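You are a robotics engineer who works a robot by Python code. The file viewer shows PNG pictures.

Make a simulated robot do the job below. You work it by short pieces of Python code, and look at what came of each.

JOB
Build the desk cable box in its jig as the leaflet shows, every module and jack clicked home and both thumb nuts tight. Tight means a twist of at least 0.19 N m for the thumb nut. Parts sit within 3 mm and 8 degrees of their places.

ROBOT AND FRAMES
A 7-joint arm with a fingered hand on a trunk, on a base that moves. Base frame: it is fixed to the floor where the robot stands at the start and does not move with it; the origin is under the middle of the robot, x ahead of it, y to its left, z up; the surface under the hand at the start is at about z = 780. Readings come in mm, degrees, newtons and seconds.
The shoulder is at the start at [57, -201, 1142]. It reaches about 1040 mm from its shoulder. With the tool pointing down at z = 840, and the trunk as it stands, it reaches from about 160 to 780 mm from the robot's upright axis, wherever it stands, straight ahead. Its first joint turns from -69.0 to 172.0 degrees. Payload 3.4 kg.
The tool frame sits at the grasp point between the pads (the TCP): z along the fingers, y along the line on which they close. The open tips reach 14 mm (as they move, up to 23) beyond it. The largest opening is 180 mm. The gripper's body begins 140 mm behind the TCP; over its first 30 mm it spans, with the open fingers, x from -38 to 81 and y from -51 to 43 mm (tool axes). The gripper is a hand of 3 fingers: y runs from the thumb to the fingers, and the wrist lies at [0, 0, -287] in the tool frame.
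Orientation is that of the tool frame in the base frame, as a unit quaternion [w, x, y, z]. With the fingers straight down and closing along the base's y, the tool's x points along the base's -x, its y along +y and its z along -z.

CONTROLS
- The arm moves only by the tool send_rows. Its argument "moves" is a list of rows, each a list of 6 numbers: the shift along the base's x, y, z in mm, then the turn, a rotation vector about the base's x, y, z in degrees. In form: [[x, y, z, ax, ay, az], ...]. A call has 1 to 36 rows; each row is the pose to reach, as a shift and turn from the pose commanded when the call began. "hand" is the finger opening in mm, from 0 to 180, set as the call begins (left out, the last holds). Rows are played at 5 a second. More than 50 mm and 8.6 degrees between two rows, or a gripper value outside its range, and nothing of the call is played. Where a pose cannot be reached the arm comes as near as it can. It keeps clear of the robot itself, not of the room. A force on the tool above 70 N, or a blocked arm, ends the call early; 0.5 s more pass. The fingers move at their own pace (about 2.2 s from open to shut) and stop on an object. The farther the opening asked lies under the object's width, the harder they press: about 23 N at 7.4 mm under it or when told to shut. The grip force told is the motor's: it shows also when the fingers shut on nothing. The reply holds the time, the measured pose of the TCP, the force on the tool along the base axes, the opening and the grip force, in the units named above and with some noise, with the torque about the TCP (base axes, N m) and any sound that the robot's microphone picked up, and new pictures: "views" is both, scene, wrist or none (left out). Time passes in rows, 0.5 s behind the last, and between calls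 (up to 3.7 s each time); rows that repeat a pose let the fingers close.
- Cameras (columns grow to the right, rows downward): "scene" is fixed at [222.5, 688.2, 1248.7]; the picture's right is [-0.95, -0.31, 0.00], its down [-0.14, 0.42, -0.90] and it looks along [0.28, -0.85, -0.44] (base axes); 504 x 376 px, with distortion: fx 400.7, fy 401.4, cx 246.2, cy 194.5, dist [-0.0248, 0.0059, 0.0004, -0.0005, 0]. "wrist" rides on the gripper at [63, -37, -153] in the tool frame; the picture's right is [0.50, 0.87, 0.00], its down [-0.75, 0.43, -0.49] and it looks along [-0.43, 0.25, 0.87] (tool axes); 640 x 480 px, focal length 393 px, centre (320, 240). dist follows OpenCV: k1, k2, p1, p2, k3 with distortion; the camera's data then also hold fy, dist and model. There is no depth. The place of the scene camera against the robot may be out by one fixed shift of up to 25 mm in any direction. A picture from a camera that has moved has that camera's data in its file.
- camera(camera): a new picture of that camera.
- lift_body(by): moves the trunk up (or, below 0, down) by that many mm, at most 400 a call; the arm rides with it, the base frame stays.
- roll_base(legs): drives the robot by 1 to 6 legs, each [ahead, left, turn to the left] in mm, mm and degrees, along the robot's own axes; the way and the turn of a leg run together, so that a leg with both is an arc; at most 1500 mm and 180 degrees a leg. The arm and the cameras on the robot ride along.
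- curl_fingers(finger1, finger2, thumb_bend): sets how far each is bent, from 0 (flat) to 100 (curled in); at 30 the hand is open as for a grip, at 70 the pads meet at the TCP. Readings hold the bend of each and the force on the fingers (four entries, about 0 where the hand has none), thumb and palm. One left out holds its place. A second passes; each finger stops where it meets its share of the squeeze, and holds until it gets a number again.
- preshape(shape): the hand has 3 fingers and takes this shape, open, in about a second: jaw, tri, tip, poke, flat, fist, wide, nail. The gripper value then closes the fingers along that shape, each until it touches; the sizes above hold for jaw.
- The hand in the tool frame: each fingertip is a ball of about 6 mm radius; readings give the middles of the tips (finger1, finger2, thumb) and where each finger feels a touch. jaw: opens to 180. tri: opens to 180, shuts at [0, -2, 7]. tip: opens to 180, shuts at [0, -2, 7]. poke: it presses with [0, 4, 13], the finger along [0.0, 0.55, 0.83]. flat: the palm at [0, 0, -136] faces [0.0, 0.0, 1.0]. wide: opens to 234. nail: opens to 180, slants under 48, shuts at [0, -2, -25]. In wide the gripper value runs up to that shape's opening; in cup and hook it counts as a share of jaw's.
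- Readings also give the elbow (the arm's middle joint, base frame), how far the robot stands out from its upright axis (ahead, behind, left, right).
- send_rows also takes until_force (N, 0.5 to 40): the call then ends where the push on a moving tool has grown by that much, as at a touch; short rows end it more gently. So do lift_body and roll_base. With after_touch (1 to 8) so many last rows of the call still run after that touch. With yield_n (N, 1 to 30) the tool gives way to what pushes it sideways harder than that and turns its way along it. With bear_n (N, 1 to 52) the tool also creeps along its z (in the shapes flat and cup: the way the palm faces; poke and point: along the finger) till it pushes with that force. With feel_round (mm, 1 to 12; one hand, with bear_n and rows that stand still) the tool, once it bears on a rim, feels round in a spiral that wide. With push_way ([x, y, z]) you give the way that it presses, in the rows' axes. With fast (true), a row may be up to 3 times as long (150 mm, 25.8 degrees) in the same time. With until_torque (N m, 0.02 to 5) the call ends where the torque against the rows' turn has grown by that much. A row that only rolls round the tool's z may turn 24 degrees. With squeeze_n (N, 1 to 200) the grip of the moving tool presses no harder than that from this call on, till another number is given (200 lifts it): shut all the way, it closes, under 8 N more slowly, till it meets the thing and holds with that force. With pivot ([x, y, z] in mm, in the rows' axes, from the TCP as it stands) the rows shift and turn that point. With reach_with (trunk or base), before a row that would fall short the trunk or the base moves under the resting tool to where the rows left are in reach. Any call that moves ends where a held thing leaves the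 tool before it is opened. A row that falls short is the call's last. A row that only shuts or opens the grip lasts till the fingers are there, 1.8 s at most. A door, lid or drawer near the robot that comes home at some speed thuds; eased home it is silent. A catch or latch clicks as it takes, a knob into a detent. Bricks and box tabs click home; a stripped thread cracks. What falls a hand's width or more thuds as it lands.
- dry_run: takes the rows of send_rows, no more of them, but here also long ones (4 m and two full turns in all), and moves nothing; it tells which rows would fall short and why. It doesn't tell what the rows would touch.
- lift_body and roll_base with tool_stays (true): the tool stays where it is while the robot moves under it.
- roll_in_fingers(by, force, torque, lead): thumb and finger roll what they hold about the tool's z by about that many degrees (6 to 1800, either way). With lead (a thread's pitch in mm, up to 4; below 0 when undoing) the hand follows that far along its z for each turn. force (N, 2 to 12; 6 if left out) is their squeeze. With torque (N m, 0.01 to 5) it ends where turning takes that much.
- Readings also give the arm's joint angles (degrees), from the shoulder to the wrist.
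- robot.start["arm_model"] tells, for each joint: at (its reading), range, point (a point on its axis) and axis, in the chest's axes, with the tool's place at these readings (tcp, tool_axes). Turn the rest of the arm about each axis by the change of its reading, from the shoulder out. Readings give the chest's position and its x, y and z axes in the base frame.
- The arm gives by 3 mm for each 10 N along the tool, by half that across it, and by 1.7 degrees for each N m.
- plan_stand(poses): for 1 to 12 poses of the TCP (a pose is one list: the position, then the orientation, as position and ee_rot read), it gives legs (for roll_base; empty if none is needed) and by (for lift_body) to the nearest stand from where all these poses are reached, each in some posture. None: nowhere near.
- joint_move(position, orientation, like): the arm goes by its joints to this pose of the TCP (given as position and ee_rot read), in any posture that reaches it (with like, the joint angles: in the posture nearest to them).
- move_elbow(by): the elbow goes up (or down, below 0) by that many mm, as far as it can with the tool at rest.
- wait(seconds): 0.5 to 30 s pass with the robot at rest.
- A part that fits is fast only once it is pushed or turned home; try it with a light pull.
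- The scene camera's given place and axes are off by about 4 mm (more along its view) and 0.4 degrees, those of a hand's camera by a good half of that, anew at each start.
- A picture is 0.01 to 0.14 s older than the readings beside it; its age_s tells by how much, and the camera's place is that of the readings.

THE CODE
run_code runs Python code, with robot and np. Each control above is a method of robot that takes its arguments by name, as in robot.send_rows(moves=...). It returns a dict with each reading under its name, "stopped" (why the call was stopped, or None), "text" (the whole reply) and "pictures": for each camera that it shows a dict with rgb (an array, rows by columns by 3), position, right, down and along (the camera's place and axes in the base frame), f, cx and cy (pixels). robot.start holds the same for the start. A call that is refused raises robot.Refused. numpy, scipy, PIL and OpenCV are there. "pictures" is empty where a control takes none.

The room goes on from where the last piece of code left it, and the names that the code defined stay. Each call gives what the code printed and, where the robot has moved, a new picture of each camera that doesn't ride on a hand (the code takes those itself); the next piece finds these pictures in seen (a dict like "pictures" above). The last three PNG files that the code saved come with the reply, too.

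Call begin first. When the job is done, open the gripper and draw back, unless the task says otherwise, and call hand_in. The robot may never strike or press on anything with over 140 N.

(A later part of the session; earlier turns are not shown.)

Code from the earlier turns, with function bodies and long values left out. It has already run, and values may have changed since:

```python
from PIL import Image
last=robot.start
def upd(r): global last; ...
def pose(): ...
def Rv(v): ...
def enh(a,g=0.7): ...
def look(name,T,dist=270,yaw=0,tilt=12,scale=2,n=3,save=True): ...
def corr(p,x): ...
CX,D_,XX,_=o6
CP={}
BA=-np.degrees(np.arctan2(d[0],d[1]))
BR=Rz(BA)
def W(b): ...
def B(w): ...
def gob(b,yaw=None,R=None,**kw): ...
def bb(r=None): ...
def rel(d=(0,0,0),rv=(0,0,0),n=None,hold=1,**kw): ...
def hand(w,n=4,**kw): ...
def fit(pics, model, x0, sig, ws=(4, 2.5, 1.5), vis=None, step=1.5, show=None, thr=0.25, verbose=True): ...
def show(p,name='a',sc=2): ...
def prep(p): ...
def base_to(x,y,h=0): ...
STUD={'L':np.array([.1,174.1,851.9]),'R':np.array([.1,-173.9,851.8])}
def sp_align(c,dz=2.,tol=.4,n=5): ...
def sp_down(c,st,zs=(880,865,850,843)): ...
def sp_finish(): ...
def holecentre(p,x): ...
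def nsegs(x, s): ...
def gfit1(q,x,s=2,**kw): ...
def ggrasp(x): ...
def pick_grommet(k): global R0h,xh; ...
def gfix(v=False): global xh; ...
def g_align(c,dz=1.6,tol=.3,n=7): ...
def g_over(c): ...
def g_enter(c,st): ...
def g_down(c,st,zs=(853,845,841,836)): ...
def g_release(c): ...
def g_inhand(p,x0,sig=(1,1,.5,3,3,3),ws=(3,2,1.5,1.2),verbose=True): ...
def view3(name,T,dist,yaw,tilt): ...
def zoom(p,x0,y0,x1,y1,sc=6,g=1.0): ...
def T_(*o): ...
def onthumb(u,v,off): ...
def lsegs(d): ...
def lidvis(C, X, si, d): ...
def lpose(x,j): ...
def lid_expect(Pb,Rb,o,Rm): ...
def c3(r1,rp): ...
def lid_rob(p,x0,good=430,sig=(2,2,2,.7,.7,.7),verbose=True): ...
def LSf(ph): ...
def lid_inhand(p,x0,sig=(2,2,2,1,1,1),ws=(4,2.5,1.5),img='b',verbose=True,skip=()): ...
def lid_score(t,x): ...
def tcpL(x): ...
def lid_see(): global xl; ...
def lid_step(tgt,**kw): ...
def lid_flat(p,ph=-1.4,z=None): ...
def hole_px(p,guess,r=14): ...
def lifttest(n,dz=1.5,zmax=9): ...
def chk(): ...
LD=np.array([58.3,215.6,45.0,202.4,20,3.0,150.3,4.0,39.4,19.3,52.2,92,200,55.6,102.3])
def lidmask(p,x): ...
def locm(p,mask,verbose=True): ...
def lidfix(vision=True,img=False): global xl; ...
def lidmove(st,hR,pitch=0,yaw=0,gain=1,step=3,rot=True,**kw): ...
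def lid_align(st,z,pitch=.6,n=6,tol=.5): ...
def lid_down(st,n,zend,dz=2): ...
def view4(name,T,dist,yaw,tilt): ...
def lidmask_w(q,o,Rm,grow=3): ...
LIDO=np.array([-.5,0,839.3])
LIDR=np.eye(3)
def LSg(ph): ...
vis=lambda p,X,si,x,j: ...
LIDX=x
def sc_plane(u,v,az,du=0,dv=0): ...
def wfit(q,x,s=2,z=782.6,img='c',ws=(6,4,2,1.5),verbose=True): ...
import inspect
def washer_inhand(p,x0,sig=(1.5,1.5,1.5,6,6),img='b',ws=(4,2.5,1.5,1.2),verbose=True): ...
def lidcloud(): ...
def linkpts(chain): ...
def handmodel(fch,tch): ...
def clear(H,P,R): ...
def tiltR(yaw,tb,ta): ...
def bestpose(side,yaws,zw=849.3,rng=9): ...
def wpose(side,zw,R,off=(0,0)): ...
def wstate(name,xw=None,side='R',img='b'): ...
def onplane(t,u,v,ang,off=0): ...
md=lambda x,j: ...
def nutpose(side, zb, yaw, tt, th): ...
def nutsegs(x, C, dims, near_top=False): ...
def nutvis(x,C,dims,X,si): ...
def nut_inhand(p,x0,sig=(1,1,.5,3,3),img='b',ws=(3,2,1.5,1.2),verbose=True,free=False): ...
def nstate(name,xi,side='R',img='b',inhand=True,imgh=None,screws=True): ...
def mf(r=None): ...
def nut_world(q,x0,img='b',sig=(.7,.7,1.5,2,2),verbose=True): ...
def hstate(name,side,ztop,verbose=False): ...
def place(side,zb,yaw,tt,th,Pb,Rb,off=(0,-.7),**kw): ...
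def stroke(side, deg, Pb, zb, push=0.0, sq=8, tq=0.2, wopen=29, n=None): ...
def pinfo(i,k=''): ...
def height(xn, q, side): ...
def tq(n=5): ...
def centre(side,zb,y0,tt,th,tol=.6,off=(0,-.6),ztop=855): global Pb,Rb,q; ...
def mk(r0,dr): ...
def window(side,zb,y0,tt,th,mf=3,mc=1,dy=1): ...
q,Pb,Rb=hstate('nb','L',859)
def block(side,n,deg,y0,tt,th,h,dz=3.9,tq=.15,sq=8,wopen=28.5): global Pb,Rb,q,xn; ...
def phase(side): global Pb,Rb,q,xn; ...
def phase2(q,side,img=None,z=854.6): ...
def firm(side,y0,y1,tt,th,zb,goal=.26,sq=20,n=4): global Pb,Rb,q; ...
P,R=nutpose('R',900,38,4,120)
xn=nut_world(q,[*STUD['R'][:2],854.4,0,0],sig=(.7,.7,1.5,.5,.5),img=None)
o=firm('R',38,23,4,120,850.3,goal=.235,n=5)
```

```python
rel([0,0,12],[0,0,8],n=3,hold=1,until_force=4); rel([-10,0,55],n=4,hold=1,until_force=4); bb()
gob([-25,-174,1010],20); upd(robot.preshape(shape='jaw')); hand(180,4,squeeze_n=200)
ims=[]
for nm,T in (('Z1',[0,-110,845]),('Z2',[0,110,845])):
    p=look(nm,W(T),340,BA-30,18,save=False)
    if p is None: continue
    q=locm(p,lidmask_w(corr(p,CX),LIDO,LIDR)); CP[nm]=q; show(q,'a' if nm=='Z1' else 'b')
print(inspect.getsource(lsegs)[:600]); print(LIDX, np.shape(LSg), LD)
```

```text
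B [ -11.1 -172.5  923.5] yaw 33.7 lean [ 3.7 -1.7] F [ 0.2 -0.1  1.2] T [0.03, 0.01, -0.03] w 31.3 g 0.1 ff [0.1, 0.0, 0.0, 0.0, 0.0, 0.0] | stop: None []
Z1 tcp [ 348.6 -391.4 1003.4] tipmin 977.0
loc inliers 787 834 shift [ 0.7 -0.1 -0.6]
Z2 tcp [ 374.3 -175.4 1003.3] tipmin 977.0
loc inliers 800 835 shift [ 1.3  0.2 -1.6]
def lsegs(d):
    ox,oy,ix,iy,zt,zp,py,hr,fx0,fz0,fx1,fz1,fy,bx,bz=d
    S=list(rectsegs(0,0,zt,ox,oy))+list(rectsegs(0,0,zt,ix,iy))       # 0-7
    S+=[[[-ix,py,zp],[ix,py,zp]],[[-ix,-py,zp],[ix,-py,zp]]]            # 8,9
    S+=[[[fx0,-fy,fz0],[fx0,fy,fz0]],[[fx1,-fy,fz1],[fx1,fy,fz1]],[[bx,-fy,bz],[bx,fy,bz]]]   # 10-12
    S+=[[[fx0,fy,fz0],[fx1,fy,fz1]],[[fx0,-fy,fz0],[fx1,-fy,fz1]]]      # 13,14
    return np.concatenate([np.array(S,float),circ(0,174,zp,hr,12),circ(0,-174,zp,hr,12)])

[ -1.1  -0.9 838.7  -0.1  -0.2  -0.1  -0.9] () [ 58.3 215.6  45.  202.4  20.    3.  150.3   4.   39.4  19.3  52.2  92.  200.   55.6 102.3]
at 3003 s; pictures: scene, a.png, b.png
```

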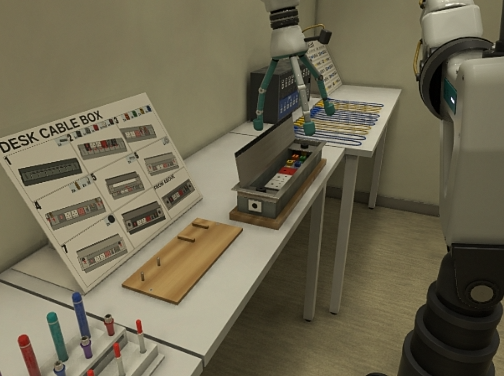

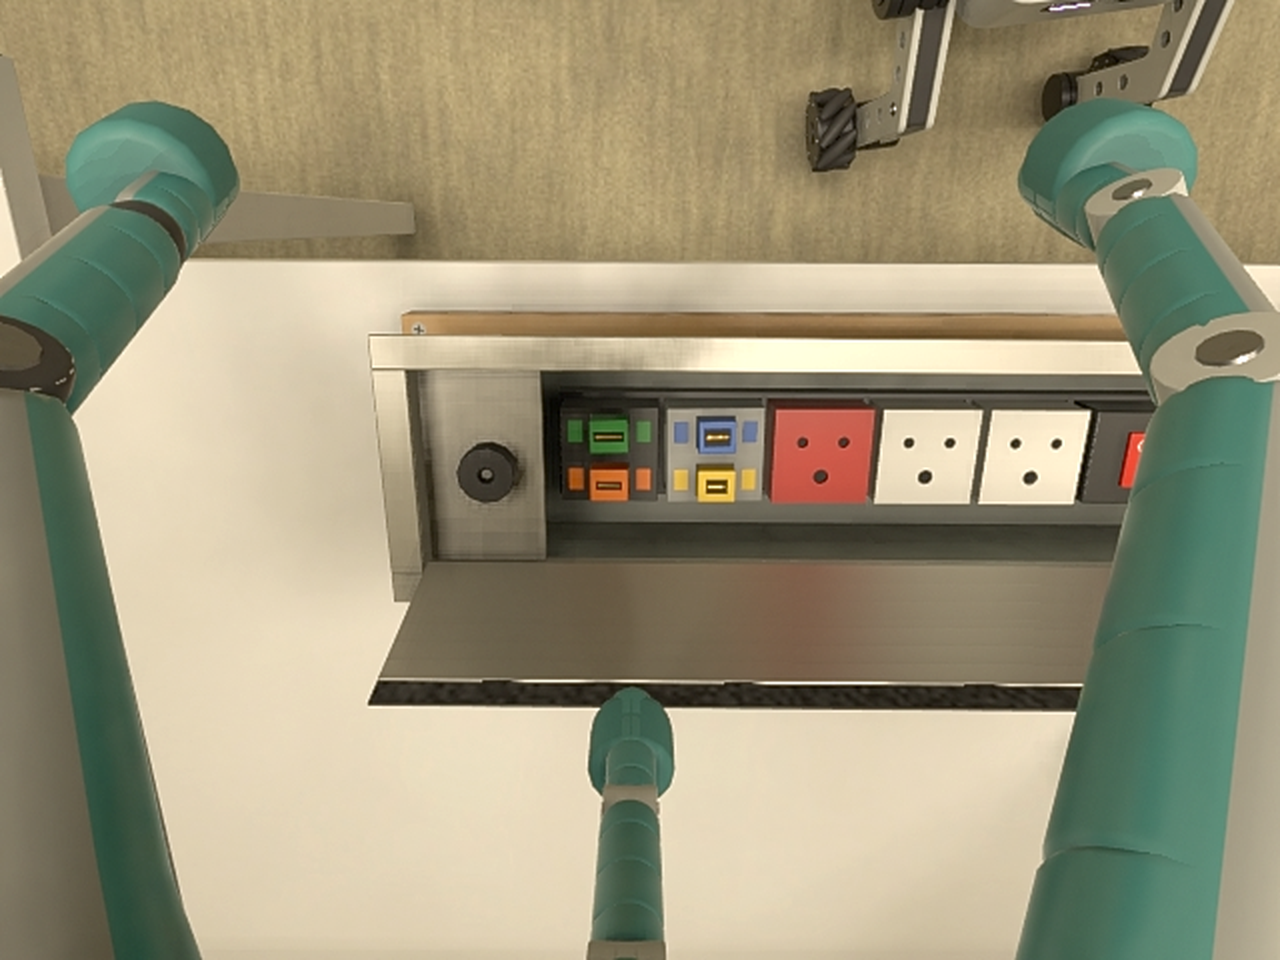

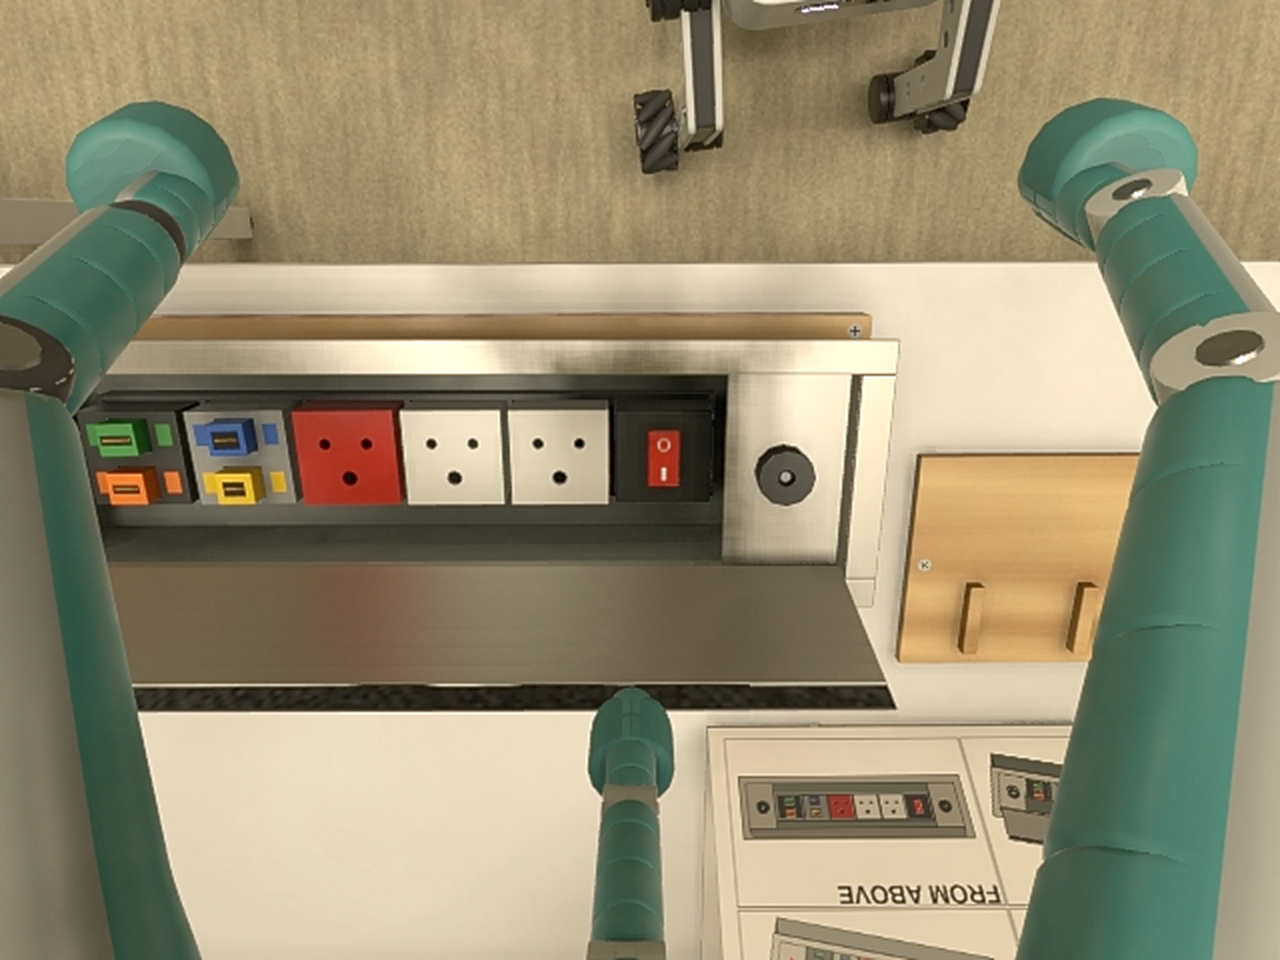

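```python
pics=[]
for nm in ('Z1','Z2'):
    qq=dict(CP[nm]); qq.pop('mask'); pics.append(prep(qq))
S=lsegs(LD)[:10]
md=lambda x,j:W(S@Rv(x[3:6]).T+x[:3])
xl=fit(pics,md,[-1,-.9,838.7,0,0,0],[1.5,1.5,1,.5,.5,.5],ws=(3,2,1.5),step=3)
for nm,side in (('Z1','R'),('Z2','L')): nut_world(CP[nm],[*STUD[side][:2],854.5,0,0],sig=(.3,.3,1.5,1,1),img=None)
p=look('Z3',W([215,300,850]),360,BA-30,35,save=False)
if p is not None: Image.fromarray(enh(p['rgb'][::-1,::-1],.9)).resize((1600,1200),Image.LANCZOS).save('a.png')
gob([0,-100,1050],20)
p=look('Z4',W([0,-215,815]),330,BA+60,45,save=False)
if p is not None: show(p,'b')
p=robot.camera(camera='scene')['pictures']['scene']; Image.fromarray(zoom(p,215,100,345,240,7)).save('c.png')
```

```text
fit [-0.37, -0.87, 837.99, -0.31, -0.91, -0.24] n 612 med 0.15 sd [0.07, 0.07, 0.09, 0.09, 0.15, 0.02]
nut world [-0.13, -173.89, 854.68, -0.18, 0.2, 22.86] n 86 med 0.16
nut world [0.35, 173.73, 854.98, -0.03, 0.43, 1.18] n 91 med 0.13
Z3 would fall short: row 5, 6, 7 (row 5: joint 2, 7 at its end (1 is at the shoulder); short by 13.0 mm and 1.0 degrees; another posture of the arm reaches the last pose; with reach_with the robot looks for a place from which the rows are in reach)
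fingertips at the last pose, as now bent (base frame): [[519.0, 86.0, 987.0], [652.0, -14.0, 1000.0], [499.0, -79.0, 987.0]]
Z4 tcp [ 384.7 -623.8  919.9] tipmin 900.0
at 3008 s; pictures: scene, b.png, c.png
```

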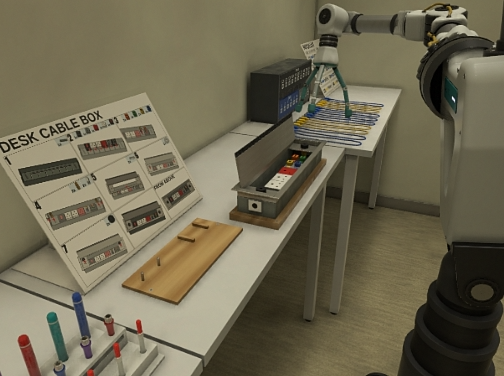

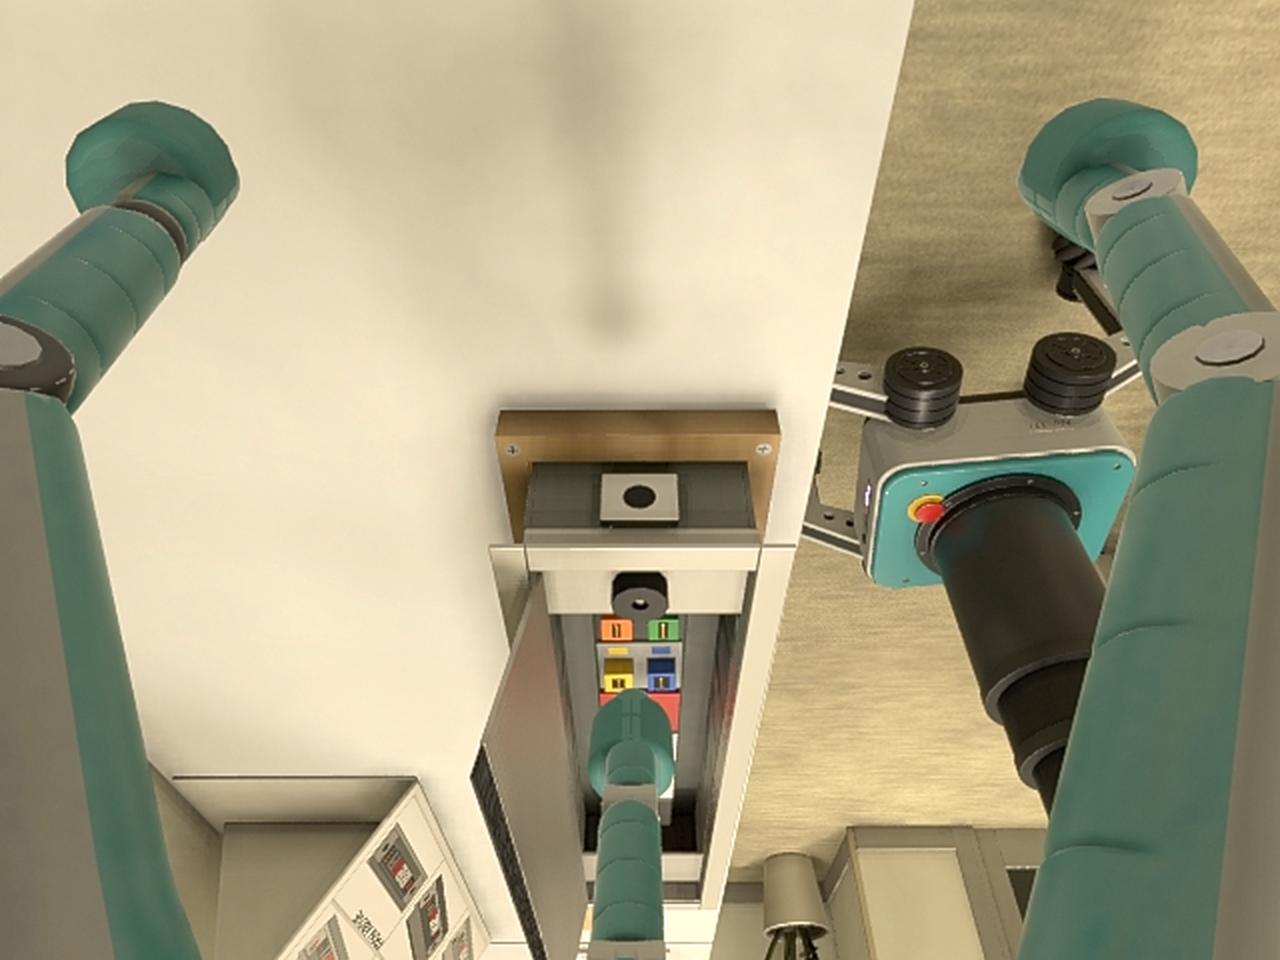

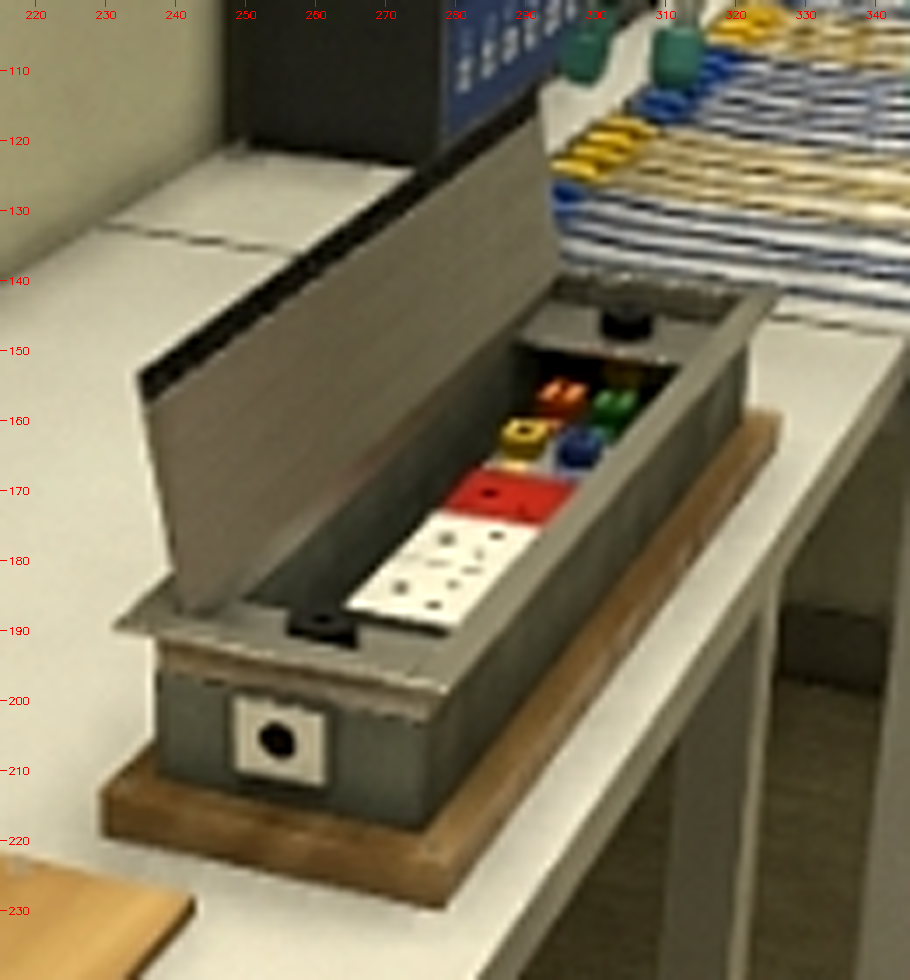

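```python
P=B(last['position']); gob([P[0]-20,P[1],1040],R=pose()[1],step=25); gob([-110,-300,1060],45,step=30); hand(180,3); bb()
```

```text
B [-108.5 -299.  1058.4] yaw 45.3 lean [-0.2 -0.4] F [-0.5  0.1 -0.9] T [0.01, 0.04, -0.02] w 179.8 g 0.1 ff [0.1, 0.1, 0.0, 0.0, 0.0, 0.1] | stop: None []
at 3013 s; pictures: scene
```

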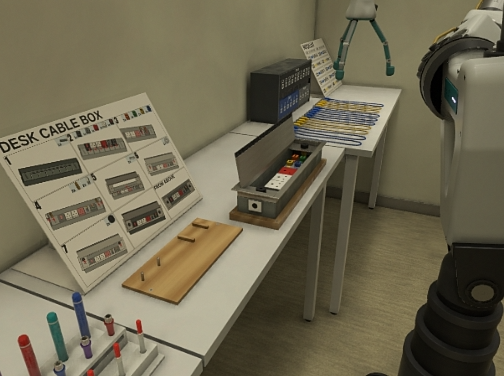

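Request:
hand_in()

```text
Handed in.
```

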